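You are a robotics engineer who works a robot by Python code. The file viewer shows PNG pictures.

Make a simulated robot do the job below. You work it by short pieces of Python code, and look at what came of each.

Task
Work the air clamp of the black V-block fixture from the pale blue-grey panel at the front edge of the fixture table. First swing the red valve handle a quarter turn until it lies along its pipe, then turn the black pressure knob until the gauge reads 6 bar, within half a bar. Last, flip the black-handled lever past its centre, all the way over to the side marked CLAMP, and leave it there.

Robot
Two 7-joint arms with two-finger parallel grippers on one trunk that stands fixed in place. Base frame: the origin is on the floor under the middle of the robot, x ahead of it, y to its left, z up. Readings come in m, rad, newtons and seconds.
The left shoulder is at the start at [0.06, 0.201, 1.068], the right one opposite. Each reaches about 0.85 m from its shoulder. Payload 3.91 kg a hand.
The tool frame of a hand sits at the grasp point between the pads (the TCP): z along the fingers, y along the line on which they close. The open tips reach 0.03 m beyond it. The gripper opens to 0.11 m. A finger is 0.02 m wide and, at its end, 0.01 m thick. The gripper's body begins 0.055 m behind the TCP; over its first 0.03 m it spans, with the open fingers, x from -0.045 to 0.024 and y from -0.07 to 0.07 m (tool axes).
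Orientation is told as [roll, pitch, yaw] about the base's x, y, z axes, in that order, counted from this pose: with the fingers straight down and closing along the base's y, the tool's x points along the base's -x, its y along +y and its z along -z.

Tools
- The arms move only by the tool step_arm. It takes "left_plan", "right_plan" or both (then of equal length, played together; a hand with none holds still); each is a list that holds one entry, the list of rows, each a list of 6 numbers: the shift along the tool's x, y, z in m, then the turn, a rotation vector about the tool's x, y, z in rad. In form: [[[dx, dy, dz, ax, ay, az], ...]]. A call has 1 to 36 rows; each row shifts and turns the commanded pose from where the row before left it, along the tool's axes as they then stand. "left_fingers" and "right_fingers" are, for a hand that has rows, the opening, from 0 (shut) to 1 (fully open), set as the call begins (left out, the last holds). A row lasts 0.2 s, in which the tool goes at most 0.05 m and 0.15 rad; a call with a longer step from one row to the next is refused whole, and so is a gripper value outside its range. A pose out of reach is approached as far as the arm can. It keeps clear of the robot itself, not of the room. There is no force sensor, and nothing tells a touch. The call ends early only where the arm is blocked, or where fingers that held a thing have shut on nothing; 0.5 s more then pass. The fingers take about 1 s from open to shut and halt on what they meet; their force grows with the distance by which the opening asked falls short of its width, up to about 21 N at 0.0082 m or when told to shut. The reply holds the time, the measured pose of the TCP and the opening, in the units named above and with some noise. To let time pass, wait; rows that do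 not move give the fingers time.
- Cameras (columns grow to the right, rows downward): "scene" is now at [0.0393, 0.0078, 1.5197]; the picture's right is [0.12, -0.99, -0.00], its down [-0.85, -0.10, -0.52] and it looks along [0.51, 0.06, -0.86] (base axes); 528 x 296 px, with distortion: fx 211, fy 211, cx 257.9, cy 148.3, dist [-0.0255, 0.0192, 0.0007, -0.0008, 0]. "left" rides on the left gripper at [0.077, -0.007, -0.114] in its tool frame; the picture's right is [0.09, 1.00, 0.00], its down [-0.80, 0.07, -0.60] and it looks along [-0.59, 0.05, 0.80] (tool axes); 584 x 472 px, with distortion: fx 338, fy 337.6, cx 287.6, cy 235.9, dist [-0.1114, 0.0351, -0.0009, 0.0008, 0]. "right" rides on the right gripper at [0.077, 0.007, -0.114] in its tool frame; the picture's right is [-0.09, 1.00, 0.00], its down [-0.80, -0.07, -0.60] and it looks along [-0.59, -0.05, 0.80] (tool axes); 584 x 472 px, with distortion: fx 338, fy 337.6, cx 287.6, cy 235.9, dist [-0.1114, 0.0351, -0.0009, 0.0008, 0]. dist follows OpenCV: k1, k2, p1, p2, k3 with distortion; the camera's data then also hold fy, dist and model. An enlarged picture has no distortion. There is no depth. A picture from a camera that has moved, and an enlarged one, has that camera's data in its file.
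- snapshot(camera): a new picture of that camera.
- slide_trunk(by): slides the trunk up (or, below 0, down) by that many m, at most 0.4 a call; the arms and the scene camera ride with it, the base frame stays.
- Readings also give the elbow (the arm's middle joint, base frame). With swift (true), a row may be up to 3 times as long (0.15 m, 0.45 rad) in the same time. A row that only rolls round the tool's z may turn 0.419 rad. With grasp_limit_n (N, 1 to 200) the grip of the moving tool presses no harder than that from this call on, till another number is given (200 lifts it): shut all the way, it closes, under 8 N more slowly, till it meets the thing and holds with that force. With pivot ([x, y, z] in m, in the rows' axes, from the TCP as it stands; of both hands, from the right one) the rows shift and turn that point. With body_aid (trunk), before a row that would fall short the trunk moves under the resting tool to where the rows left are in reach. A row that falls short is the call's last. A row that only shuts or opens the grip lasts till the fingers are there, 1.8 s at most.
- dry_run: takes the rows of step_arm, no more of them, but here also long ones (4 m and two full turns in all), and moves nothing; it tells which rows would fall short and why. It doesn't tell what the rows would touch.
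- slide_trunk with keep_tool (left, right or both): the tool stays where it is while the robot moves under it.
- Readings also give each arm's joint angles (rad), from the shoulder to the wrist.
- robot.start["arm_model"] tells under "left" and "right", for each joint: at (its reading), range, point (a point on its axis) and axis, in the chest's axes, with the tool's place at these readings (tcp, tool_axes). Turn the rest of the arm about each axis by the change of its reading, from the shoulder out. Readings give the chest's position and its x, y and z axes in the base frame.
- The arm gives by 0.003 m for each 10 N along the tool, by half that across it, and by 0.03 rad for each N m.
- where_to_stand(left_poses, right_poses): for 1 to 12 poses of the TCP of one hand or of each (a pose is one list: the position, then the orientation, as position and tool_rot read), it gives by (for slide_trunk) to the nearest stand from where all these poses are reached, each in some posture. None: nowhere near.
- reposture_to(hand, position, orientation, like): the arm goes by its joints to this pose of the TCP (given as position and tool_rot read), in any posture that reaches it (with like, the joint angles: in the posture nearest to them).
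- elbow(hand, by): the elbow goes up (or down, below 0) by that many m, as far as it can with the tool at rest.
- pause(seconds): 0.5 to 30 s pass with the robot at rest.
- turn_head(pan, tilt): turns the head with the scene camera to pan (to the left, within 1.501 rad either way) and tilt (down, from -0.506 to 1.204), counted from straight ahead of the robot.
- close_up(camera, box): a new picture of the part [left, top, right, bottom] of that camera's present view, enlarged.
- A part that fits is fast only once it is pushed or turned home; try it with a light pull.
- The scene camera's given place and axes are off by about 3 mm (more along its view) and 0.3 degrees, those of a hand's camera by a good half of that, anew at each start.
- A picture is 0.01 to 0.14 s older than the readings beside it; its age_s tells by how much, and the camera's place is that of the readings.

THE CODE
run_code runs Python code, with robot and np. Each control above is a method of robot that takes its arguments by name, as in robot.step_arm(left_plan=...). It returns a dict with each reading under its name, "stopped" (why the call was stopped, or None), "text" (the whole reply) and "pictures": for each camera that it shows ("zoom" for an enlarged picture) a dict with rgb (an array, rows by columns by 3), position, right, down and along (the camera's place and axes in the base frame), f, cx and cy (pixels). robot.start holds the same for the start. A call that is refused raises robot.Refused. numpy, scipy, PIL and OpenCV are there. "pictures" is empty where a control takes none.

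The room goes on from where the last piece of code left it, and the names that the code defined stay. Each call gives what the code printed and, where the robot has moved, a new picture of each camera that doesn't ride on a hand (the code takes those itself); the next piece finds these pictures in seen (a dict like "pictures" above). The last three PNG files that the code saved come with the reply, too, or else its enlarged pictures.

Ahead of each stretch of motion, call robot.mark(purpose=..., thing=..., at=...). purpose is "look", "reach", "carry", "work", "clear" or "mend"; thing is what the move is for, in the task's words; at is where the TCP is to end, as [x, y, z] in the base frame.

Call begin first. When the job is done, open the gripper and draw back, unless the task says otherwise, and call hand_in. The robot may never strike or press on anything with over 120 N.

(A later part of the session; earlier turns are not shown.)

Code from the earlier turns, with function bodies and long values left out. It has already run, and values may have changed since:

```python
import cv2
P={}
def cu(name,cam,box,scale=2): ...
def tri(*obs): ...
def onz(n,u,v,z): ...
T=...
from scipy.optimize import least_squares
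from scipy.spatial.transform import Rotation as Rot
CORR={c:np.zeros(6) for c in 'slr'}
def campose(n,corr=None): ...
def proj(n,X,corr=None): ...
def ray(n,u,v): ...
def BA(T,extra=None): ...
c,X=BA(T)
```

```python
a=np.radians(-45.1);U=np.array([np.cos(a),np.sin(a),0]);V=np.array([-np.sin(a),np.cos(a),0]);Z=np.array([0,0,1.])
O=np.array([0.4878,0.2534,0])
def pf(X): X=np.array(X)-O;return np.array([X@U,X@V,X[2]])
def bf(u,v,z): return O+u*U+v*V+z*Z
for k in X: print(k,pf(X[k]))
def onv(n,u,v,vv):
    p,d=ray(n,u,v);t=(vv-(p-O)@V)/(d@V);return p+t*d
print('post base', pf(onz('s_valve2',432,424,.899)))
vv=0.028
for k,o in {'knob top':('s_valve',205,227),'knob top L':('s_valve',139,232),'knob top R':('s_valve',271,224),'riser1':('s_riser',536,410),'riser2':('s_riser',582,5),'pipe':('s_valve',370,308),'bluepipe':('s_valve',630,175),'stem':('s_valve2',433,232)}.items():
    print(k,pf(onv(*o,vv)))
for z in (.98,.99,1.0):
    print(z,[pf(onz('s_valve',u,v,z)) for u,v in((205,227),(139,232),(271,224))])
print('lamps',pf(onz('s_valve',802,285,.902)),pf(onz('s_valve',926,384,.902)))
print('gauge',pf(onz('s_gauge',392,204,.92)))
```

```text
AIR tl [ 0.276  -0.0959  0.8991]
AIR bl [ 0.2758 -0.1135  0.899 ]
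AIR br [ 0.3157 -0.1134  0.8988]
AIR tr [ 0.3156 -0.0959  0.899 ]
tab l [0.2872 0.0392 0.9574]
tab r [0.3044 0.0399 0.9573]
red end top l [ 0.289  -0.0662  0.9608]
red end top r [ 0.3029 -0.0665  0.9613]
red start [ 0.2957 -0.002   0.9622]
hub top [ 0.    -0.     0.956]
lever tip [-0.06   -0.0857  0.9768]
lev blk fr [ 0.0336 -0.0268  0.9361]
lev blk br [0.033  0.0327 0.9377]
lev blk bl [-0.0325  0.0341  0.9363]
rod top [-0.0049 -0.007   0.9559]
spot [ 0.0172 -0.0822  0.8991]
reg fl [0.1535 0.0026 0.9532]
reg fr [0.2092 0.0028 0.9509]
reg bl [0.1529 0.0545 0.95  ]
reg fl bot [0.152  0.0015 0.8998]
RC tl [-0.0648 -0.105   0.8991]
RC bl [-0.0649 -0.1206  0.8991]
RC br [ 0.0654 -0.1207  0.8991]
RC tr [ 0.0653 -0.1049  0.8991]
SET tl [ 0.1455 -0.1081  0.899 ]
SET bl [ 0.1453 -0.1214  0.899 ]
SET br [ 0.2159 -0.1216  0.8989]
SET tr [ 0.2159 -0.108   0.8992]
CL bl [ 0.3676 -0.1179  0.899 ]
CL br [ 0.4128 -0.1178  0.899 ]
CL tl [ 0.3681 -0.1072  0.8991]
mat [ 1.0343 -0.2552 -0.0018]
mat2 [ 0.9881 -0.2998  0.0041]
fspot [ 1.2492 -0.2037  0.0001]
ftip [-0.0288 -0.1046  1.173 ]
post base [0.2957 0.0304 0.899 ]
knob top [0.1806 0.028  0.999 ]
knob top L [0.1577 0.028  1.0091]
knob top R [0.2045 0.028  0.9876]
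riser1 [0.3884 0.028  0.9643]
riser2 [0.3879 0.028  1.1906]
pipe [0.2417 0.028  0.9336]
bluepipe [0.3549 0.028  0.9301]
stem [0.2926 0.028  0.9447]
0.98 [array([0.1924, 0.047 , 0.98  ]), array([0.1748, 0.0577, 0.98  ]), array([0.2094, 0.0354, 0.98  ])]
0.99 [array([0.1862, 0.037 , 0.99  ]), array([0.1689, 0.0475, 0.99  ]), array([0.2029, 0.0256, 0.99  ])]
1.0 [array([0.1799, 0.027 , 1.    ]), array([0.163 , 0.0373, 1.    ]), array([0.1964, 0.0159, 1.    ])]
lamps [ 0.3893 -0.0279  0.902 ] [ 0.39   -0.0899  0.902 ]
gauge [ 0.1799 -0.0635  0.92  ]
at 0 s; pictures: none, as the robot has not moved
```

```python
R0=np.diag([-1.,1,-1])
def Rrpy(r): return Rot.from_euler('xyz',r).as_matrix()@R0
def rpy(R): return Rot.from_matrix(R@R0).as_euler('xyz')
def Rz(a): return Rot.from_rotvec([0,0,a]).as_matrix()
def ori(yaw,tilt=0): return Rrpy([0,-np.radians(tilt),np.radians(yaw)])
cmd=[np.array(robot.start['left_position']),Rrpy(robot.start['left_tool_rot'])]
def rows_from(poses,start=None):
    p,R=cmd if start is None else start;out=[]
    for q,S in poses:
        out.append([float(x) for x in np.r_[R.T@(q-p),Rot.from_matrix(R.T@S).as_rotvec()]]);p,R=q,S
    return out
def ease(n):
    t=np.arange(1,n+1)/n;return .35*t+.65*(3*t**2-2*t**3)
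def line(a,b,v=.04,w=.12,n=None,via=None):
    rv=Rot.from_matrix(a[1].T@b[1]).as_rotvec()
    d=np.linalg.norm(b[0]-a[0]) if via is None else 1.2*(np.linalg.norm(via-a[0])+np.linalg.norm(b[0]-via))
    if n is None: n=int(max(2,np.ceil(1.33*max(d/v,np.linalg.norm(rv)/w))))
    f=(lambda s:a[0]+s*(b[0]-a[0])) if via is None else (lambda s:(1-s)**2*a[0]+2*s*(1-s)*via+s*s*b[0])
    return [(f(s),a[1]@Rot.from_rotvec(s*rv).as_matrix()) for s in ease(n)]
def arc(a,c,ang,n):
    c=np.array([c[0],c[1],0])
    return [(c+Rz(s*ang)@(a[0]-c),Rz(s*ang)@a[1]) for s in ease(n)]
def show(r):
    print('stopped',r['stopped'],'t',r['time'],'pos',r['left_position'],'rot',np.degrees(r['left_tool_rot']),'open',r['left_opening'],'q',r['left_joint angles'],'chest',r['chest position'])
    print(' err',np.array(r['left_position'])-cmd[0],np.degrees(Rot.from_matrix(Rrpy(r['left_tool_rot'])@cmd[1].T).as_rotvec()))
def go(poses,**k):
    global last
    r=robot.step_arm(left_plan=[rows_from(poses)],**k);last=r
    cmd[0],cmd[1]=poses[-1]
    show(r)
    if r['stopped']: print(r['text'])
    return r
piv=bf(.296,.029,.9565)
Rg=ori(44.9,15);G=piv-.058*V-.021*Rg[:,2]
pre=(G-.075*Rg[:,2],Rg)
print(G,pre[0],Rg)
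ps=line(cmd,pre)+line(pre,(G,Rg))+arc((G,Rg),piv,-np.pi/2,15)
print(len(ps));print(robot.dry_run(left_plan=[rows_from(ps)])['text'])
```

```text
[0.6723 0.0194 0.9768] [0.6586 0.0057 1.0492] [[-0.6842 -0.7059  0.1833]
 [-0.6818  0.7083  0.1827]
 [-0.2588  0.     -0.9659]]
31
every row is in reach
at 0 s; pictures: scene
```

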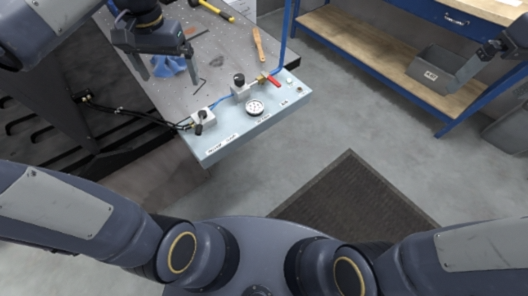

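```python
robot.mark(purpose='reach',thing='red valve handle',at=[float(x) for x in G])
r=go(line(cmd,pre,via=pre[0]-.13*Rg[:,2]+np.array([-.03,.05,0])),left_fingers=.45)
cu('l1_all','left',[0,0,584,330]);cu('l1_valve','left',[180,100,480,300]);cu('l1_knob','left',[10,150,250,320])
```

```text
stopped None t 4.8 pos [0.6578, 0.0072, 1.048] rot [ -0.1719 -15.0115  44.9199] open 0.0496 q [-0.473, 1.18, -0.047, 0.532, -0.522, 1.501, 1.26] chest [0.0033, -0.0005, 1.0727]
 err [-0.0008  0.0015 -0.0012] [-0.1095 -0.1254 -0.0246]
l1_all (475, 584, 3) 308.8 288.4 242.2
l1_valve (475, 584, 3) 631.2 206.8 308.3
l1_knob (475, 584, 3) 754.5 667.9 238.7
at 5 s; pictures: scene, l1_all.png, l1_valve.png, l1_knob.png
```

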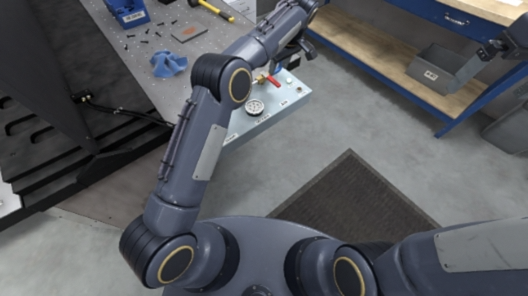

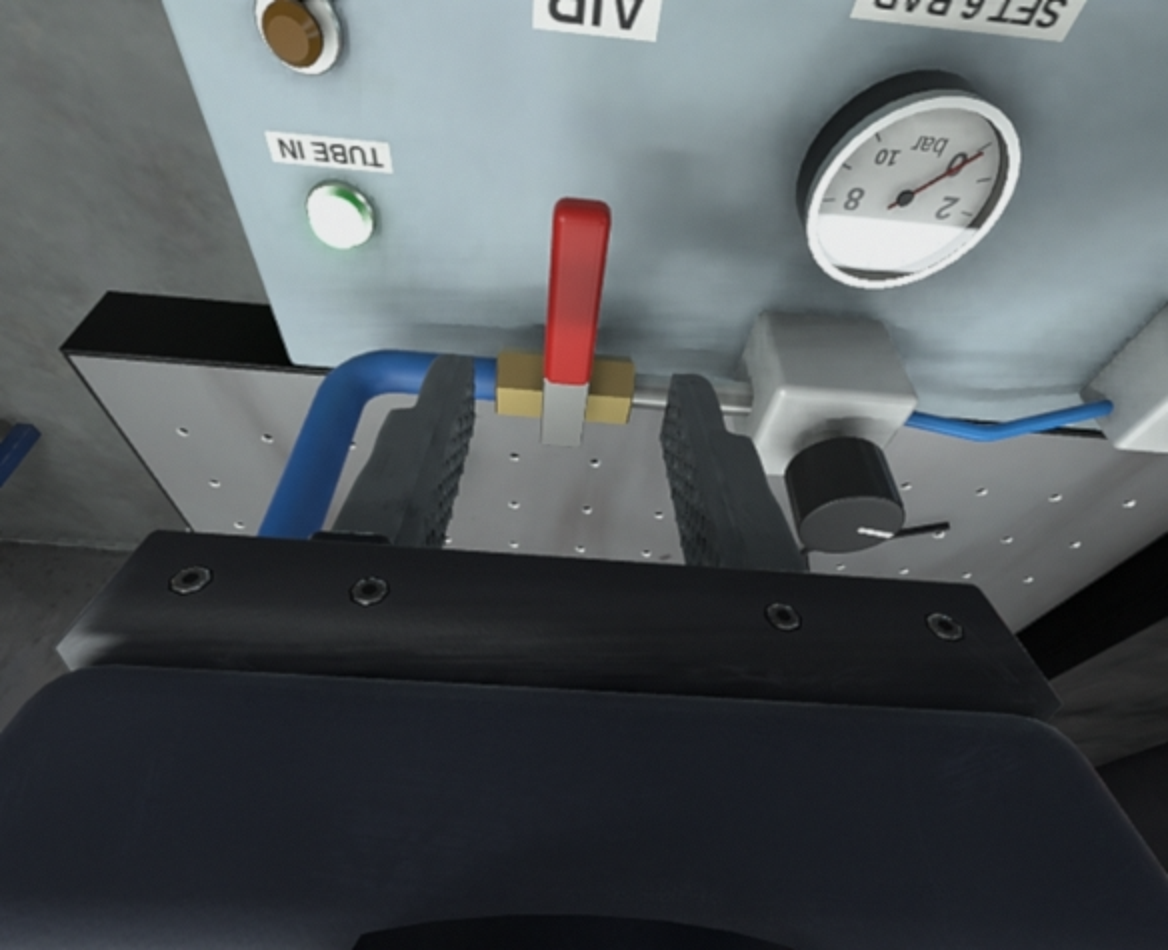

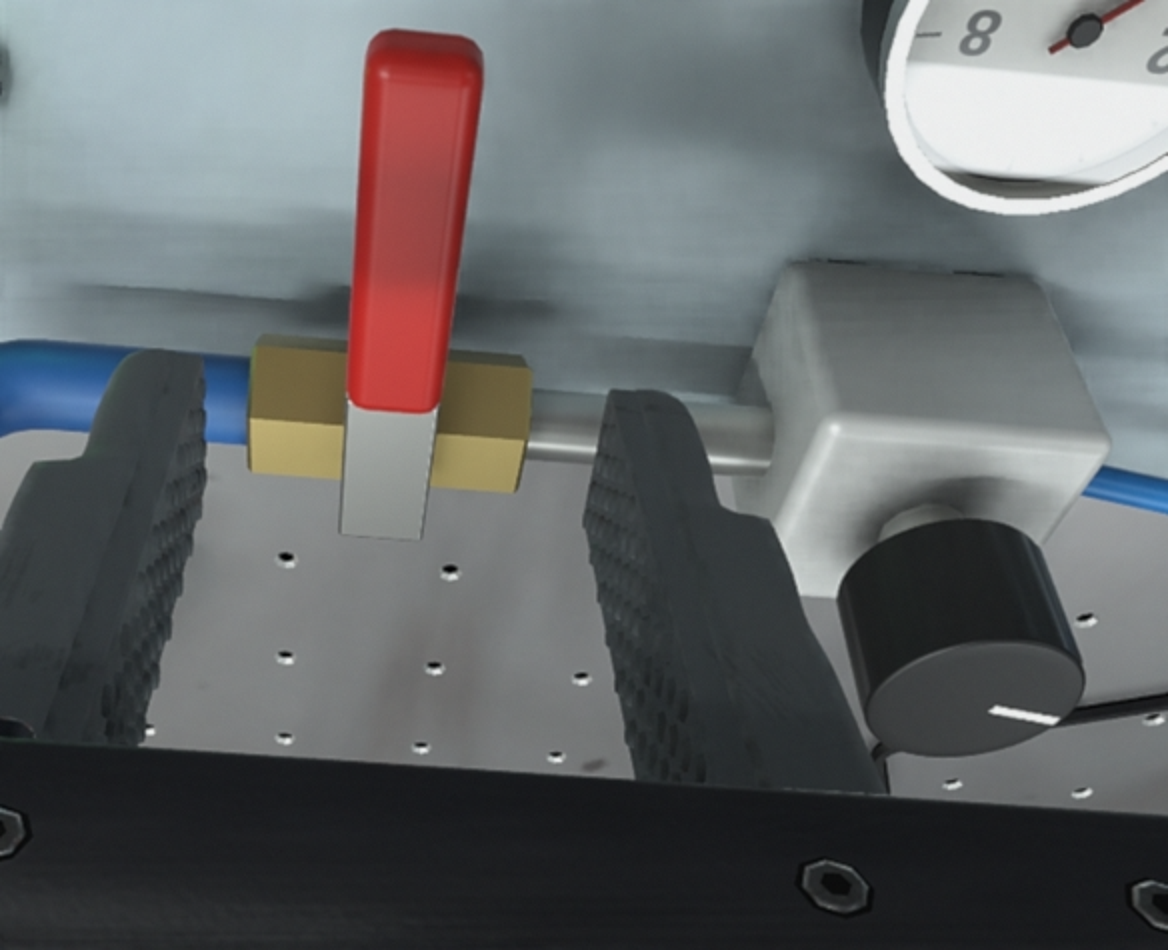

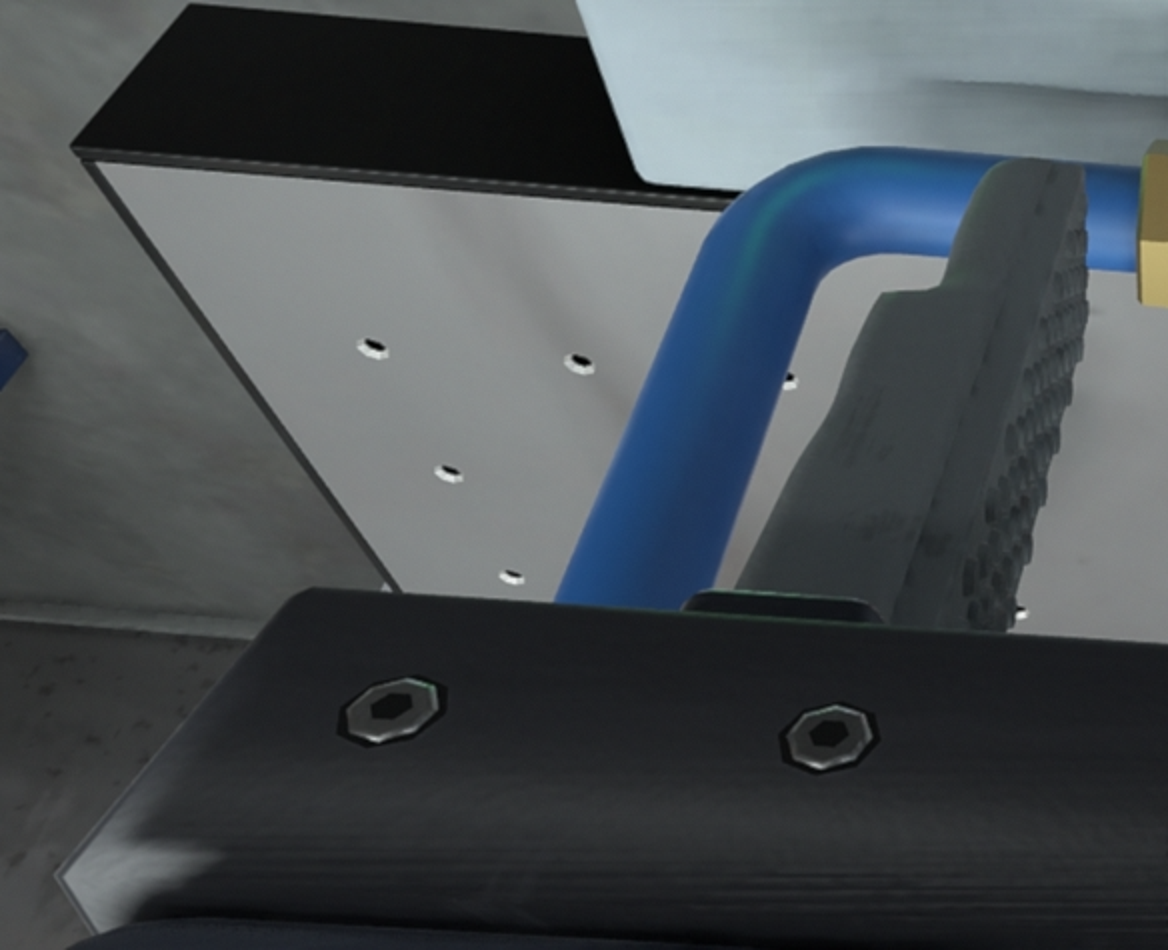

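```python
T['tab l']+=[('l1_valve',422,540)];T['tab r']+=[('l1_valve',339,534)]
T['AIR tl']+=[('l1_all',657,41)];T['AIR tr']+=[('l1_all',533,28)]
T['SET tl']+=[('l1_all',1062,41)];T['SET tr']+=[('l1_all',850,17)]
T['reg fr']+=[('l1_valve',832,428)];T['reg fl']+=[('l1_valve',1106,447)]
T['red end top l']+=[('l1_valve',470,72)];T['red end top r']+=[('l1_valve',378,66)]
T['mark in']=[('s_valve',192,233),('l1_valve',991,709)]
T['mark out']=[('s_valve',149,245),('l1_valve',1058,721)]
T['gauge c']=[('s_gauge',392,204),('l1_valve',1085,32)]
T['hex tl f']=[('s_valve2',329,329),('l1_valve',527,438)]
T['hex tl b']=[('s_valve2',274,277),('l1_valve',516,492)]
T['hex tr b']=[('s_valve2',540,134),('l1_valve',251,471)]
c,X=BA(T);CORR.update(c)
for k in X: print(k,pf(X[k]))
def vline(*obs):
    A=[];b=[]
    for o in obs:
        p,d=ray(*o);n=np.array([-d[1],d[0]]);n/=np.linalg.norm(n);A.append(n);b.append(n@p[:2])
    return np.r_[np.linalg.lstsq(np.array(A),np.array(b),rcond=None)[0],0]
print('riser',pf(vline(('s_riser',536,410),('s_riser',582,5),('l1_knob',640,585),('l1_knob',745,300))))
zk=(X['mark in'][2]+X['mark out'][2])/2
def circ(pts):
    pts=np.array(pts)[:,:2];s=np.linalg.lstsq(np.c_[2*pts,np.ones(len(pts))],(pts**2).sum(1),rcond=None)[0]
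    return s[:2],np.sqrt(s[2]+s[:2]@s[:2])
print(circ([pf(onz('l1_valve',u,v,zk)) for u,v in[(867,712),(900,667),(1000,641),(1060,651),(1084,682),(1040,734),(950,756),(890,745)]]))
print(circ([pf(onz('s_valve',u,v,zk)) for u,v in[(139,230),(205,184),(271,226),(205,272)]]))
print('end',pf(onz('l1_valve',425,58,.959)),pf(onz('l1_valve',425,31,.952)))
```

```text
AIR tl [ 0.6152 -0.008   0.9001] [-0.2  0.9  0.3 -0.  -1.4 -0. ]
AIR bl [ 0.6027 -0.0203  0.9   ] [-1.1  0.3 -0.1  0.4 -1.  -0.2]
AIR br [ 0.631  -0.0485  0.8998] [1.4 0.2 0.7 0.2 0.2 0.1]
AIR tr [ 0.6435 -0.0361  0.9001] [-0.1 -0.5 -0.5 -0.   0.8  0. ]
tab l [0.7187 0.0796 0.9591] [-0.4 -0.3  0.9 -0.2 -1.3 -1. ]
tab r [0.7315 0.0678 0.9589] [ 0.1 -0.4 -0.5  0.2  0.8  0.1]
red end top l [0.6447 0.0029 0.9626] [ 2.5 -3.  -1.9 -2.9  1.4  1.9]
red end top r [ 0.6545 -0.0068  0.9631] [ 1.6  0.6  0.1 -1.  -0.2  1. ]
red start [0.6957 0.0444 0.9637] [-0.2 -2.5 -0.3 -1.5]
hub top [0.4876 0.2551 0.9575] [-0.  0. -0.  0.]
lever tip [0.3848 0.2371 0.9778] [-1.5  1.  -0.7  0.5]
lev blk fr [0.4925 0.2125 0.9374] [-1.3  1.6 -0.8  1.1]
lev blk br [0.5341 0.255  0.9393] [-1.1  1.3 -0.7  0.9]
lev blk bl [0.4887 0.3022 0.938 ] [ 0.7 -0.6  0.4 -0.4]
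rod top [0.4792 0.2537 0.9574] [ 0.7 -0.7  0.4 -0.5]
spot [0.4419 0.1849 0.9001] [ 1.  -0.   0.6 -0.1]
reg fl [0.598  0.1483 0.9541] [ 0.5  0.8 -0.5 -1.7 -0.7  2.4]
reg fr [0.6374 0.1095 0.9532] [-2.6  1.6 -0.4  4.5  0.6 -2.8]
reg bl [0.6344 0.1855 0.9514] [ 0.1 -0.3  0.1 -0.2]
reg fl bot [0.5964 0.1487 0.901 ] [-0.9  1.8 -0.6  1.1]
RC tl [0.3678 0.2269 0.9001] [ 0.8  0.1  0.9 -0.1]
RC bl [0.3567 0.2159 0.9   ] [ 1.2 -0.6  1.5 -0.7]
RC br [0.4487 0.1237 0.9001] [-0.1  0.7 -0.1  0.7]
RC tr [0.4599 0.1349 0.9   ] [-0.1  0.4 -0.1  0.4]
SET tl [0.5144 0.0758 0.8999] [-0.2  0.  -0.4  0.5  0.2 -0. ]
SET bl [0.5048 0.0666 0.8999] [-0.2 -0.4 -0.3 -0.3]
SET br [0.5546 0.0164 0.8999] [-0.2 -0.1 -0.4 -0.6  0.1  0.4]
SET tr [0.5642 0.026  0.9001] [-0.9 -0.8 -0.1 -0.3 -0.7 -0.3  0.3 -0. ]
CL bl [ 0.6647 -0.0885  0.9   ] [ 0.  -0.4 -0.  -0.5]
CL br [ 0.6968 -0.1205  0.9   ] [-0.2 -0.3 -0.2 -0.3]
CL tl [ 0.6726 -0.0813  0.9001] [0.3 0.4 0.4 0.4]
mat [ 1.0403 -0.6576 -0.0007] [-0.4  0.6 -0.5  0.9 -0.1  0.3]
mat2 [ 0.976  -0.6564  0.0051] [-0.5 -0.3 -0.3  0.3 -0.7 -0.8]
fspot [ 1.2297 -0.7741  0.0002] [0.9 0.5 1.1 0.3 0.7 0.3]
ftip [0.393  0.2018 1.174 ] [-0.2  0.2 -0.1  0.2]
mark in [0.6336 0.151  1.0001] [-0.4 -2.3  0.2 -1.1]
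mark out [0.625  0.1624 1.0007] [ 0.1  0.3 -0.1  0.2]
gauge c [0.5712 0.0831 0.9199] [0.2 0.3 0.  0.2]
hex tl f [0.6924 0.0829 0.9429] [ 0.3  0.7 -0.1  1.1]
hex tl b [0.7033 0.0937 0.9436] [-0.1 -0.3  0.1 -0.5]
hex tr b [0.7452 0.0523 0.9434] [-0.  -0.1  0.  -0.1]
[[-0.0008  0.0024 -0.0014 -0.0031  0.0031 -0.0015]
 [ 0.0021 -0.0008 -0.0026 -0.0042 -0.0005 -0.0007]
 [ 0.0003  0.002   0.0014 -0.0025  0.0002  0.    ]] 0.9000085140725819 15.429410511104994
AIR tl [ 0.2751 -0.0943  0.9001]
AIR bl [ 0.275  -0.1118  0.9   ]
AIR br [ 0.3149 -0.1116  0.8998]
AIR tr [ 0.315  -0.0941  0.9001]
tab l [0.2861 0.0409 0.9591]
tab r [0.3035 0.0416 0.9589]
red end top l [ 0.2882 -0.0657  0.9626]
red end top r [ 0.302  -0.0656  0.9631]
red start [ 0.2948 -0.0003  0.9637]
hub top [-0.0014  0.0011  0.9575]
lever tip [-0.0612 -0.0845  0.9778]
lev blk fr [ 0.0323 -0.0256  0.9374]
lev blk br [0.0315 0.0339 0.9393]
lev blk bl [-0.0339  0.0351  0.938 ]
rod top [-0.0062 -0.0059  0.9574]
spot [ 0.0161 -0.0809  0.9001]
reg fl [0.1523 0.0039 0.9541]
reg fr [0.2075 0.0044 0.9532]
reg bl [0.1516 0.0559 0.9514]
reg fl bot [0.1508 0.003  0.901 ]
RC tl [-0.0659 -0.1037  0.9001]
RC bl [-0.066  -0.1193  0.9   ]
RC br [ 0.0643 -0.1193  0.9001]
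RC tr [ 0.0642 -0.1034  0.9   ]
SET tl [ 0.1446 -0.1065  0.8999]
SET bl [ 0.1443 -0.1199  0.8999]
SET br [ 0.215  -0.12    0.8999]
SET tr [ 0.2149 -0.1064  0.9001]
CL bl [ 0.367 -0.116  0.9  ]
CL br [ 0.4124 -0.1159  0.9   ]
CL tl [ 0.3675 -0.1054  0.9001]
mat [ 1.0353 -0.2517 -0.0007]
mat2 [ 0.9891 -0.2964  0.0051]
fspot [ 1.2515 -0.1998  0.0002]
ftip [-0.0304 -0.1036  1.174 ]
mark in [0.1754 0.031  1.0001]
mark out [0.1613 0.033  1.0007]
gauge c [ 0.1795 -0.0611  0.9199]
hex tl f [0.2652 0.0246 0.9429]
hex tl b [0.2652 0.0399 0.9436]
hex tr b [0.3241 0.0404 0.9434]
riser [0.3905 0.0328 0.    ]
(array([0.1801, 0.029 ]), np.float64(0.019562807806533602))
(array([0.1793, 0.0293]), np.float64(0.019630124079661148))
end [ 0.2951 -0.0655  0.959 ] [ 0.2953 -0.066   0.952 ]
at 5 s; pictures: none, as the robot has not moved
```

```python
piv=bf(.2948,.0305,.958)
G=piv-.058*V-.021*Rg[:,2]
robot.mark(purpose='reach',thing='red valve handle',at=[float(x) for x in G])
r=go(line(cmd,(G,Rg),n=5))
r=go([(G,Rg)],left_fingers=0)
cu('l2','left',[150,100,480,330]);cu('s2','scene',[222,58,310,107])
```

```text
stopped None t 6.5 pos [0.6707, 0.0227, 0.9782] rot [ -0.0573 -15.1261  44.9199] open 0.0496 q [-0.415, 1.23, -0.061, 0.628, -0.522, 1.34, 1.281] chest [0.0034, -0.0006, 1.0727]
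 err [-0.0019  0.0014 -0.0001] [ 0.0498 -0.1284  0.005 ]
stopped None t 7.7 pos [0.6716, 0.0211, 0.9773] rot [ -0.0573 -15.0688  44.8053] open 0.0178 q [-0.415, 1.236, -0.061, 0.62, -0.522, 1.344, 1.278] chest [0.0036, -0.0009, 1.0727]
 err [-0.001  -0.0002 -0.001 ] [ 0.0093 -0.0878 -0.1096]
l2 (475, 584, 3) 572.8 241.7 274.9
s2 (296, 528, 3) 1259.2 214.8 542.6
at 8 s; pictures: scene, l2.png, s2.png
```

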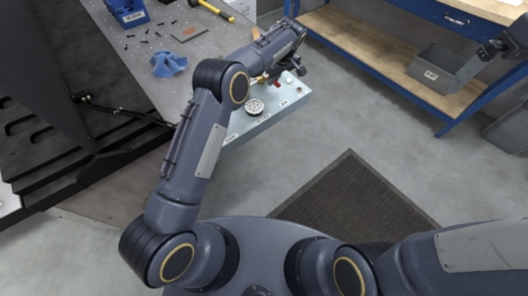

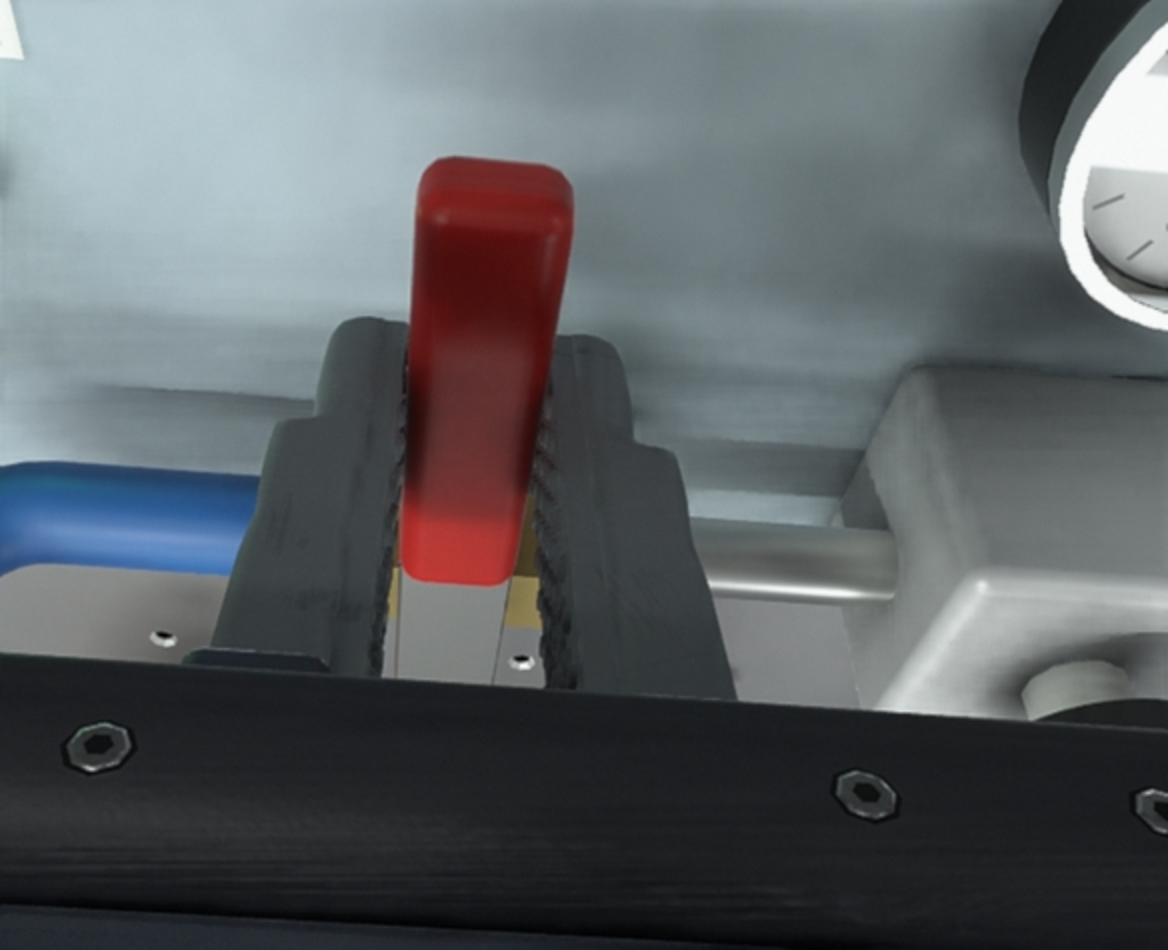

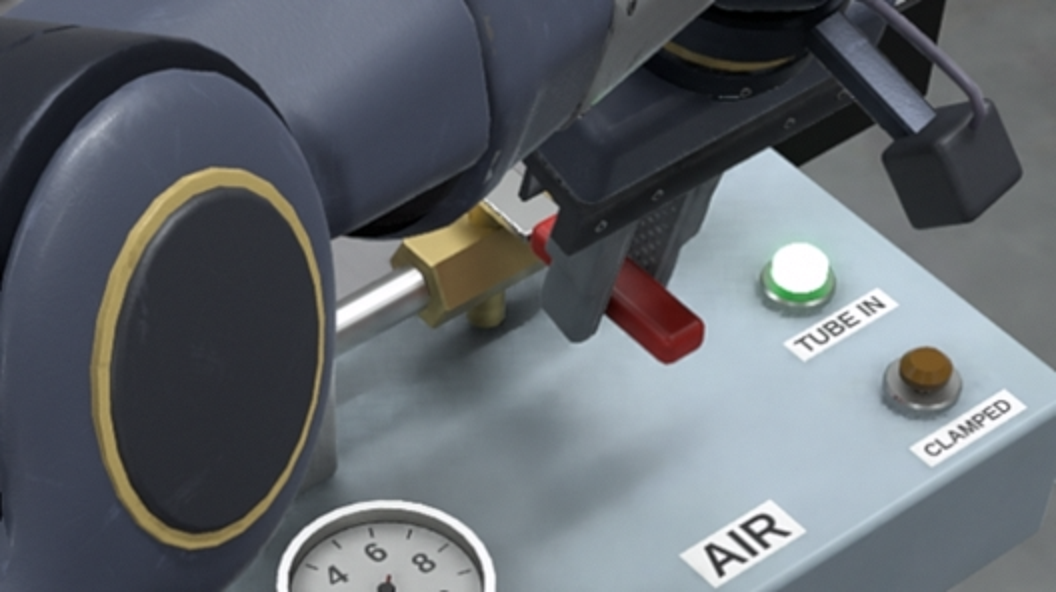

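```python
Gend=arc((G,Rg),piv,-np.pi/2,1)[-1]
robot.mark(purpose='work',thing='red valve handle',at=[float(x) for x in Gend[0]])
r=go(arc(cmd,piv,np.radians(-6),3))
cu('l3','left',[150,100,480,330]);cu('s3','scene',[222,58,310,107])
```

```text
stopped None t 8.6 pos [0.6665, 0.026, 0.9773] rot [  0.0573 -15.1261  39.3622] open 0.0178 q [-0.407, 1.183, -0.049, 0.717, -0.534, 1.278, 1.204] chest [0.003, -0.0013, 1.0728]
 err [-0.0016 -0.0003 -0.001 ] [ 0.1225 -0.0629  0.4771]
l3 (475, 584, 3) 572.8 241.7 274.9
s3 (296, 528, 3) 1259.2 214.8 542.6
at 9 s; pictures: scene, l3.png, s3.png
```

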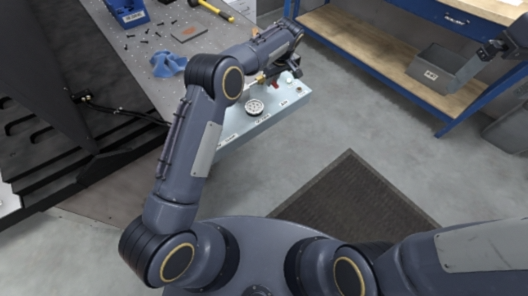

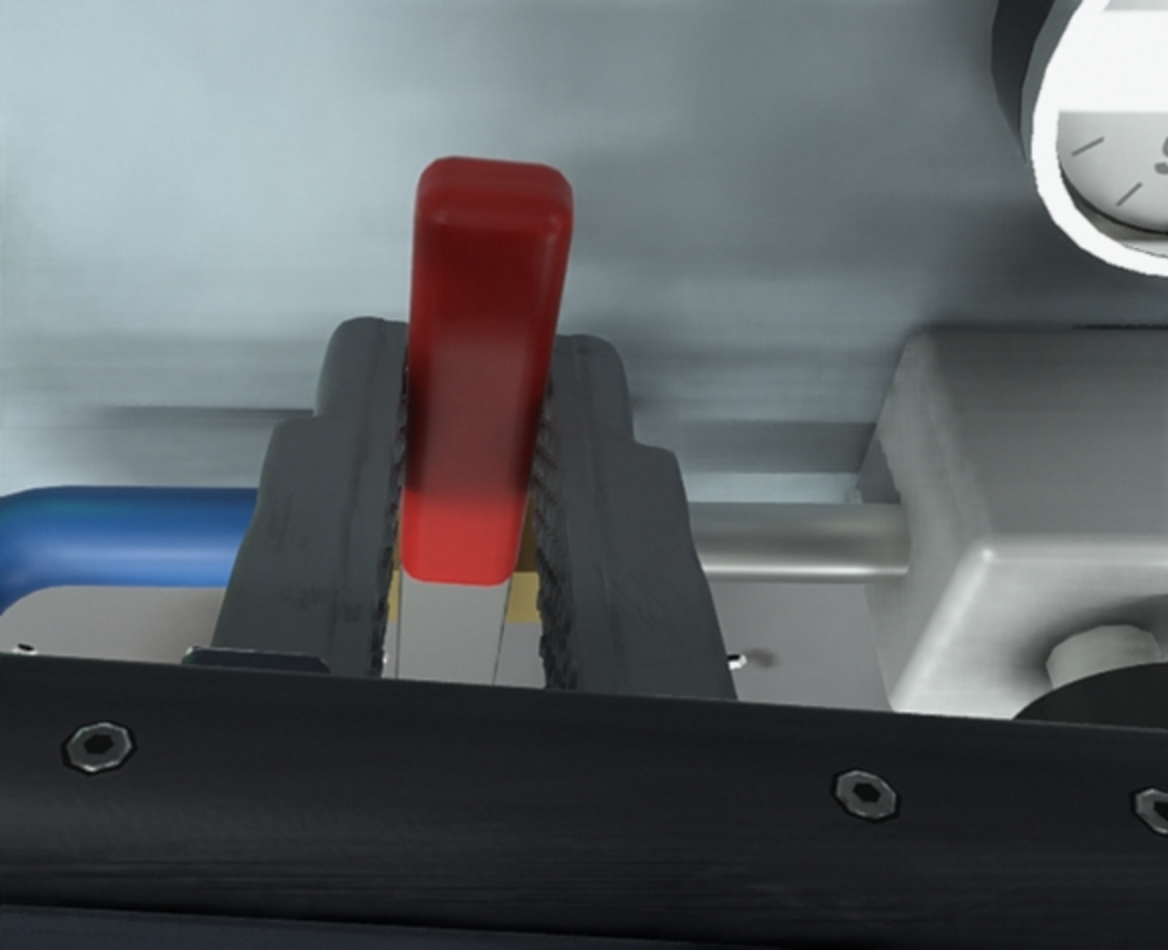

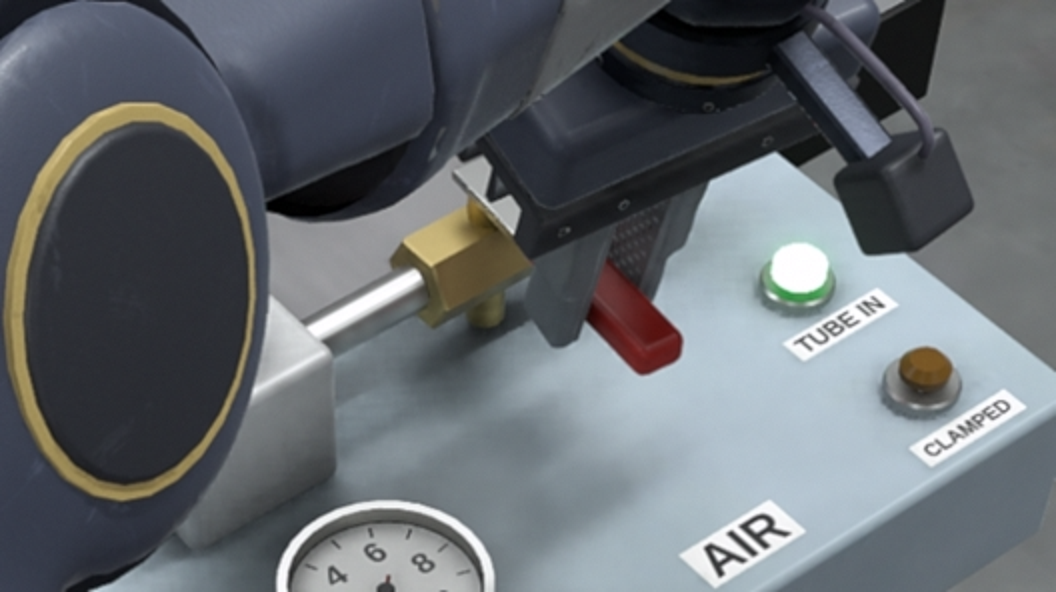

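```python
def lag(r): return np.degrees(Rot.from_matrix(Rrpy(r['left_tool_rot'])@cmd[1].T).as_rotvec())[2],np.linalg.norm(np.array(r['left_position'])-cmd[0])
for i,(da,n) in enumerate([(-16,4),(-50,9),(-18.5,5)]):
    r=go(arc(cmd,piv,np.radians(da),n))
    l,e=lag(r)
    if r['stopped'] or l>1.2 or e>.0035 or r['left_opening']>.0195:
        print('halt',i,l,e);break
cu('l4','left',[100,40,530,330]);cu('s4','scene',[212,58,300,107]);cu('s4g','scene',[233,95,277,120])
```

```text
stopped None t 9.7 pos [0.6577, 0.0411, 0.9774] rot [  0.1146 -15.298   23.3767] open 0.0178 q [-0.347, 1.072, 0.033, 0.911, -0.599, 1.145, 0.976] chest [0.0029, -0.0001, 1.0705]
 err [-0.0014 -0.0003 -0.0009] [ 0.2188 -0.2305  0.5066]
stopped None t 11.9 pos [0.6578, 0.0962, 0.977] rot [  0.0573 -15.1261 -26.6425] open 0.0178 q [-0.063, 0.963, 0.29, 1.04, -0.597, 1.038, -0.017] chest [0.0016, -0.0008, 1.0715]
 err [-0.0032  0.0012 -0.0013] [-0.0076 -0.1375  0.4724]
halt 1 0.47235243397510485 0.0036698383946189026
l4 (475, 584, 3) 427.6 253.3 307.6
s4 (296, 528, 3) 1259.2 275.2 542.6
s4g (296, 528, 3) 2483.7 297.8 629.1
at 12 s; pictures: scene, l4.png, s4.png, s4g.png
```

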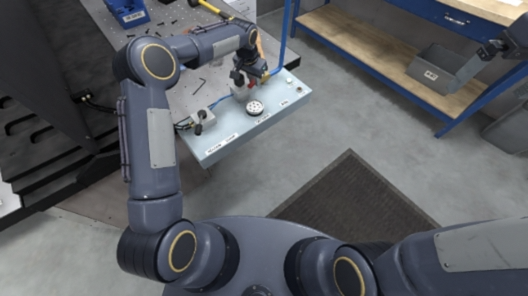

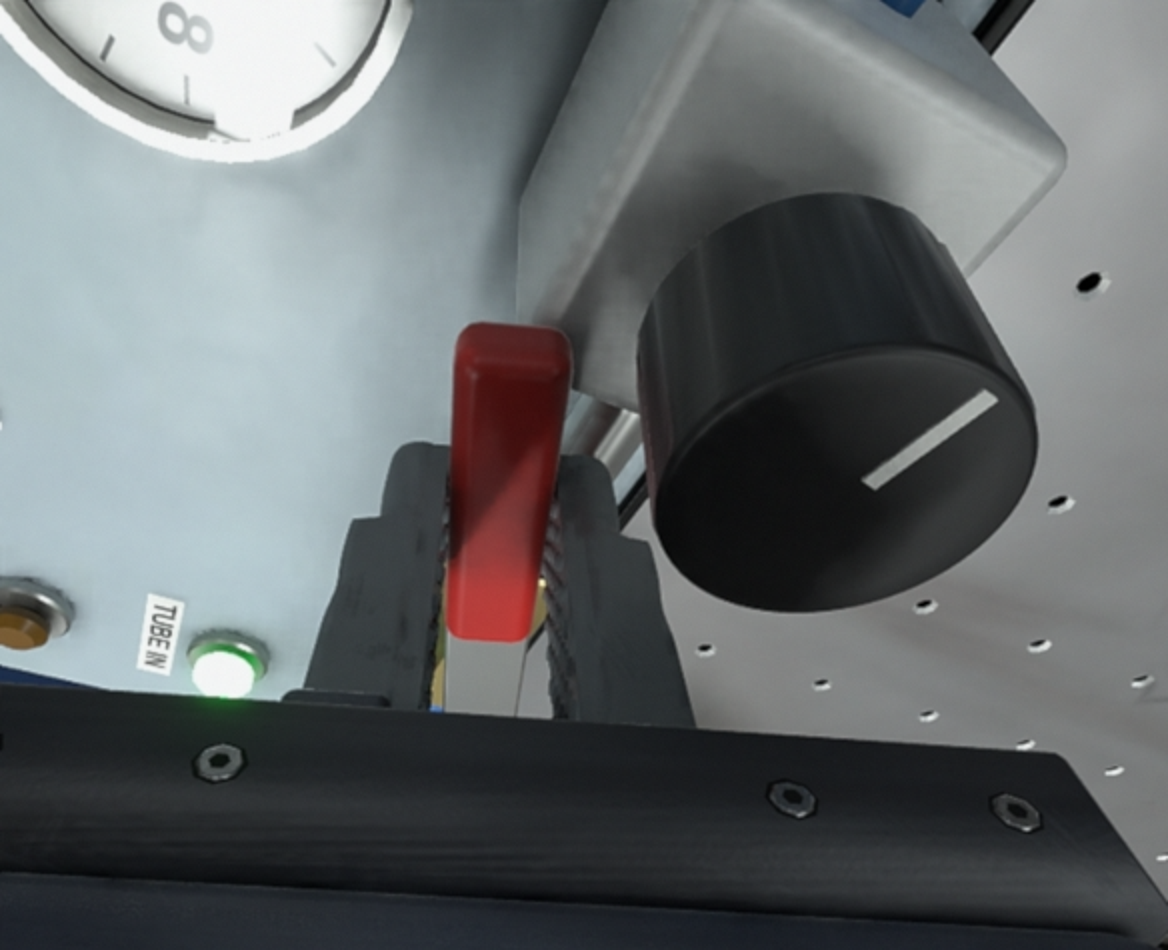

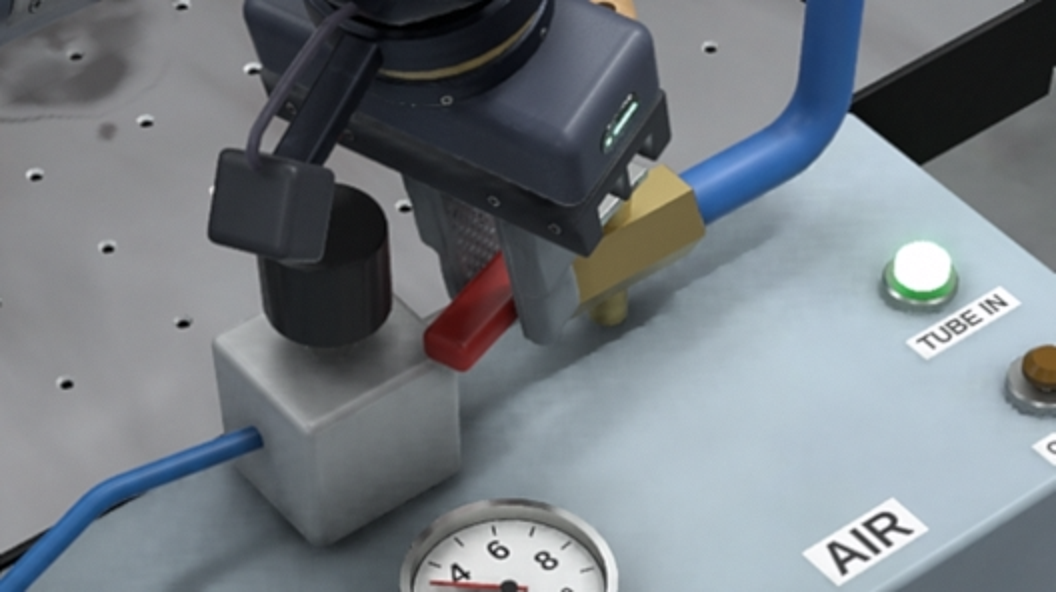

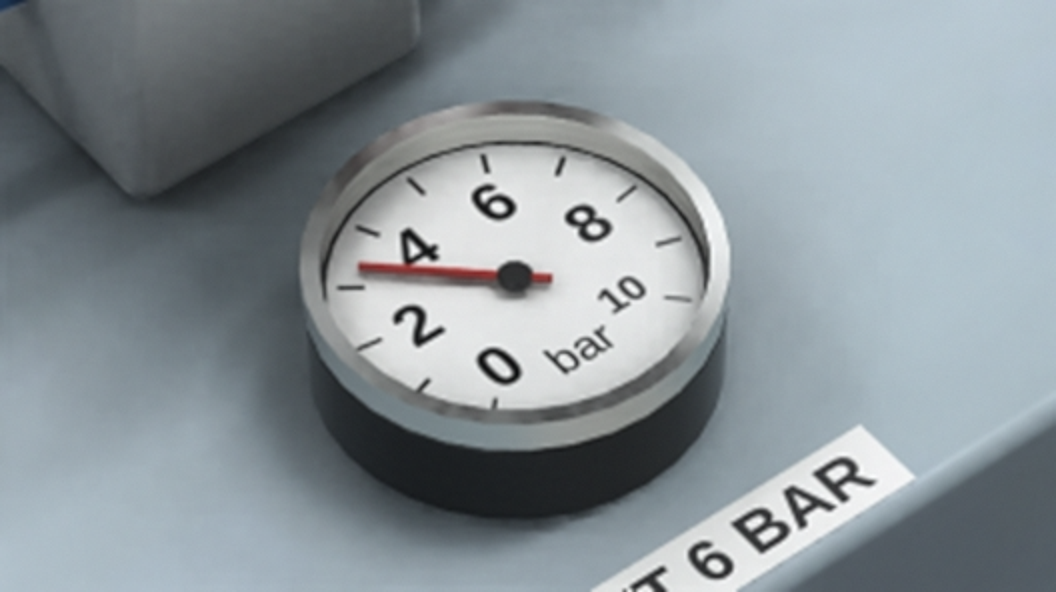

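```python
sh=np.array([-.0022,.0012,-.0005])
ps=[(p+s*sh,R) for (p,R),s in zip(arc(cmd,piv,np.radians(-18.7),5),ease(5))]
r=go(ps)
cu('l5','left',[100,40,530,330]);cu('s5','scene',[212,58,300,107]);cu('s5g','scene',[233,95,277,120])
```

```text
stopped None t 13.7 pos [0.6712, 0.1132, 0.9783] rot [  0.     -15.2407 -45.0918] open 0.0178 q [0.023, 1.014, 0.391, 0.927, -0.576, 1.131, -0.431] chest [0.0031, -0.0012, 1.072]
 err [0.0001 0.0004 0.0005] [-0.1715 -0.1689  0.7082]
l5 (475, 584, 3) 427.6 253.3 307.6
s5 (296, 528, 3) 1259.2 275.2 542.6
s5g (296, 528, 3) 2483.7 297.8 629.1
at 14 s; pictures: scene, l5.png, s5.png, s5g.png
```

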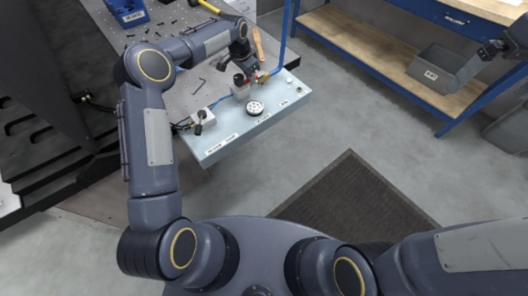

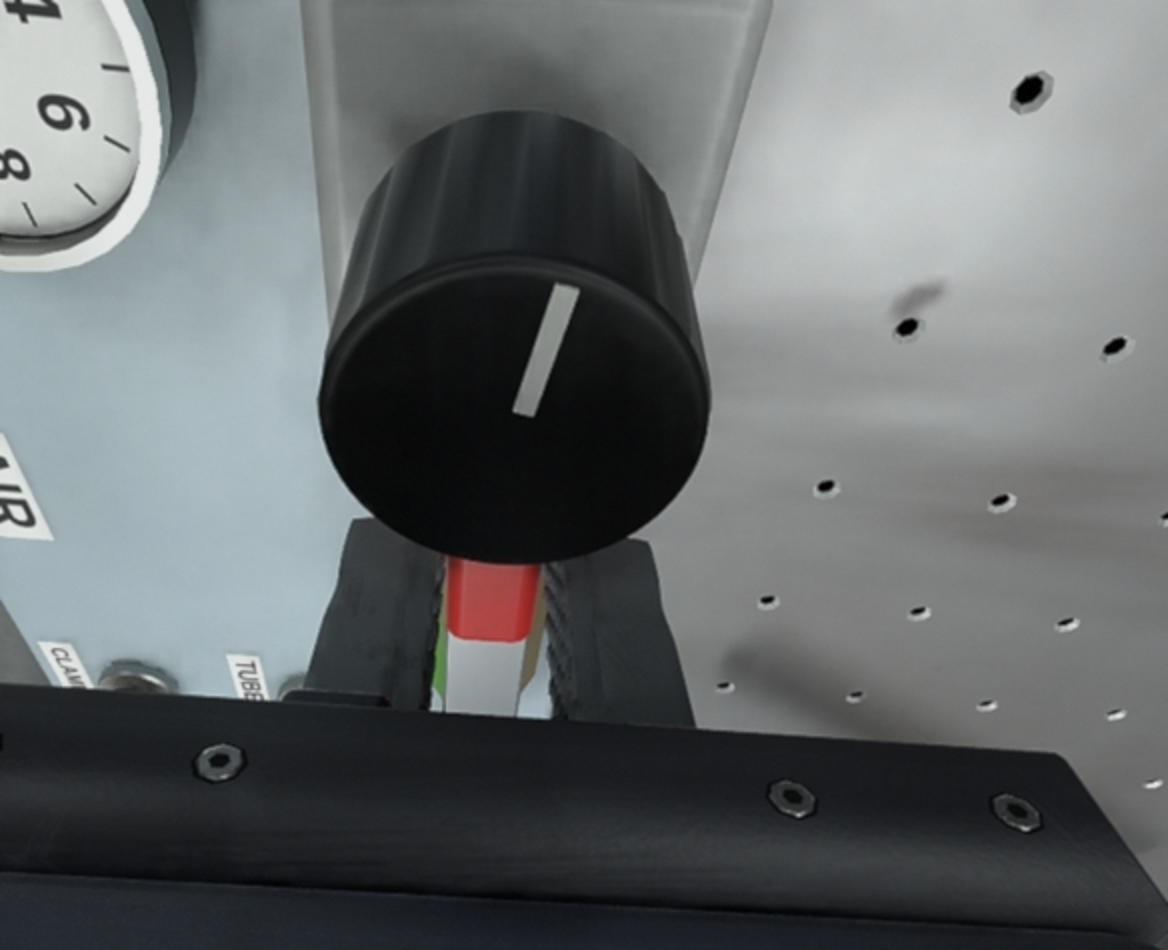

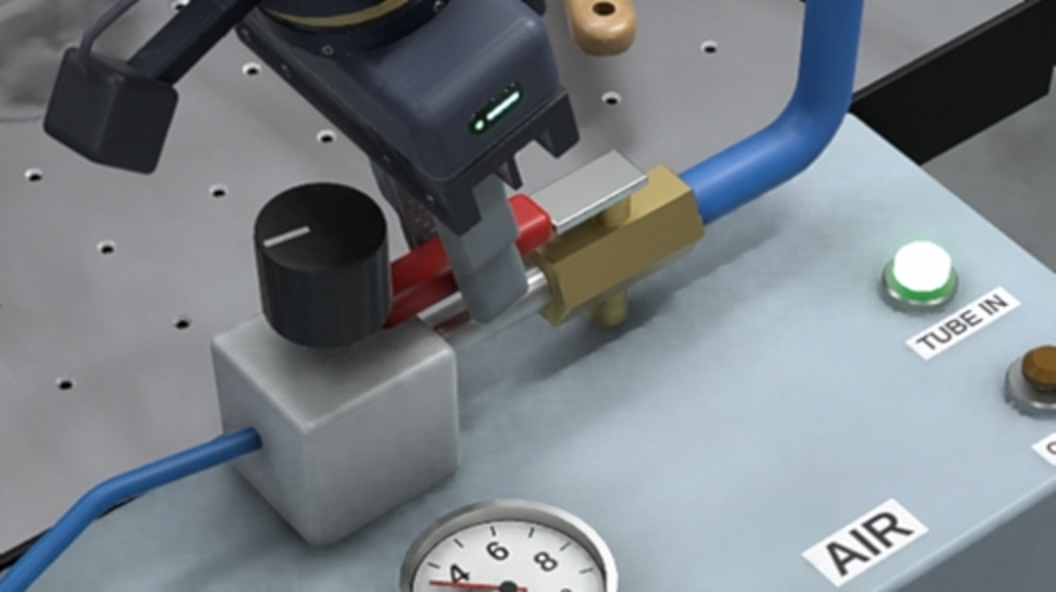

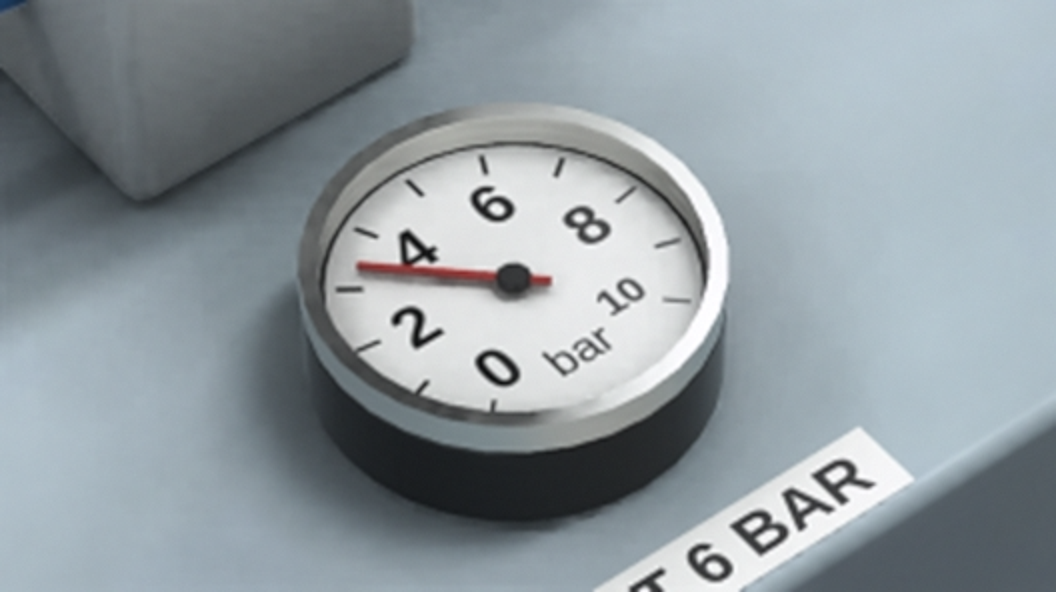

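```python
for z in (.998,1.0):
    print(z,circ([pf(onz('l5',u,v,z)) for u,v in[(319,402),(345,490),(420,546),(510,564),(620,542),(690,478),(711,400),(520,256)]]))
    print(z,circ([pf(onz('l4',u,v,z)) for u,v in[(655,520),(700,585),(800,612),(920,585),(1010,510),(1039,440),(900,342)]]))
print(pf(tri(('l5',523,414),('l4',868,485),('l1_valve',991,709))[0]),pf(tri(('l5',567,286),('l4',991,395),('l1_valve',1058,721))[0]))
def gauge(n,c,tip,ticks):
    A=np.array([[np.cos(np.radians(225-27*k)),np.sin(np.radians(225-27*k))] for k in ticks],np.float32)
    H,_=cv2.findHomography(np.array(list(ticks.values()),np.float32),A)
    q=cv2.perspectiveTransform(np.array([[c,tip]],np.float32),H)[0];d=q[1]-q[0]
    return ((225-np.degrees(np.arctan2(d[1],d[0])))%360)/27
print(gauge('s5g',(513,278),(358,266),{2:(368,347),3:(349,289),4:(366,233),5:(414,188),6:(484,165),7:(559,168),8:(626,195),9:(666,243),10:(677,300)}))
def needle(n):
    im=P[n]['rgb'].astype(float);m=(im[...,0]-np.maximum(im[...,1],im[...,2]))>45
    vs,us=np.nonzero(m);s=P[n]['scale']
    q=np.array([pf(onz(n,(u+.5)*s-.5,(v+.5)*s-.5,.9195))[:2] for u,v in zip(us,vs)])
    c=np.array([.1795,-.0611]);q=q[np.linalg.norm(q-c,axis=1)<.03]
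    d=np.linalg.svd(q-q.mean(0))[2][0]
    if d@(q.mean(0)-c)<0:d=-d
    return ((225-np.degrees(np.arctan2(d[1],d[0])))%360)/27
print(needle('s5g'),needle('s_gauge'))
K=bf(.1785,.029,1.006);Rk=ori(-25)
ps=line(cmd,(K,Rk),via=cmd[0]+np.array([0,0,.04])-.012*U,n=8)
print(robot.dry_run(left_plan=[rows_from(ps+arc((K,Rk),K,np.radians(-150),20))])['text'])
for p,R in ps: print(pf(p+.03*R[:,2]))
```

```text
0.998 (array([0.1813, 0.0305]), np.float64(0.020468413340003665))
0.998 (array([0.1816, 0.0327]), np.float64(0.020711080000022454))
1.0 (array([0.1796, 0.0304]), np.float64(0.01989114835020993))
1.0 (array([0.1802, 0.031 ]), np.float64(0.020138301593631346))
[0.1759 0.031  1.001 ] [0.1617 0.0333 1.0012]
3.292831
3.2977791315260885 0.023486296090425185
every row is in reach
[0.2343 0.0306 0.9541]
[0.2298 0.0306 0.9617]
[0.2231 0.0306 0.9693]
[0.2143 0.0305 0.9751]
[0.2041 0.0302 0.9782]
[0.1936 0.0297 0.9786]
[0.1844 0.0293 0.9774]
[0.1785 0.029  0.976 ]
at 14 s; pictures: scene
```

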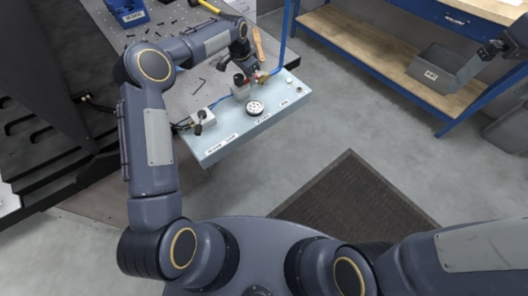

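```python
K=bf(.1797,.0305,1.006);Rk=ori(-25)
robot.mark(purpose='clear',thing='red valve handle',at=[float(x) for x in cmd[0]])
r=go([tuple(cmd)],left_fingers=.64)
assert r['left_opening']>.065
robot.mark(purpose='reach',thing='black pressure knob',at=[float(x) for x in K])
r=go(line(cmd,(K,Rk),via=cmd[0]+np.array([0,0,.04])-.012*U,n=8))
cu('l6','left',[100,40,530,330]);cu('s6','scene',[212,58,300,107]);cu('s6g','scene',[233,95,277,120]);print(needle('s6g'))
```

```text
stopped None t 15.2 pos [0.6702, 0.1144, 0.9768] rot [  0.     -14.9542 -45.722 ] open 0.0702 q [0.023, 1.014, 0.393, 0.923, -0.576, 1.136, -0.443] chest [0.0028, -0.0009, 1.072]
 err [-0.0009  0.0016 -0.001 ] [0.0328 0.032  0.078 ]
stopped None t 17.2 pos [0.6347, 0.1485, 1.0051] rot [  0.1146  -0.1719 -25.0383] open 0.0702 q [-0.065, 0.979, 0.258, 0.857, -0.562, 1.426, -0.106] chest [0.0027, -0.0009, 1.072]
 err [-0.0015  0.0009 -0.0009] [ 0.0311 -0.2042 -0.0381]
l6 (475, 584, 3) 427.6 253.3 307.6
s6 (296, 528, 3) 1259.2 275.2 542.6
s6g (296, 528, 3) 2483.7 297.8 629.1
3.297634764976123
at 17 s; pictures: scene, l6.png, s6.png, s6g.png
```

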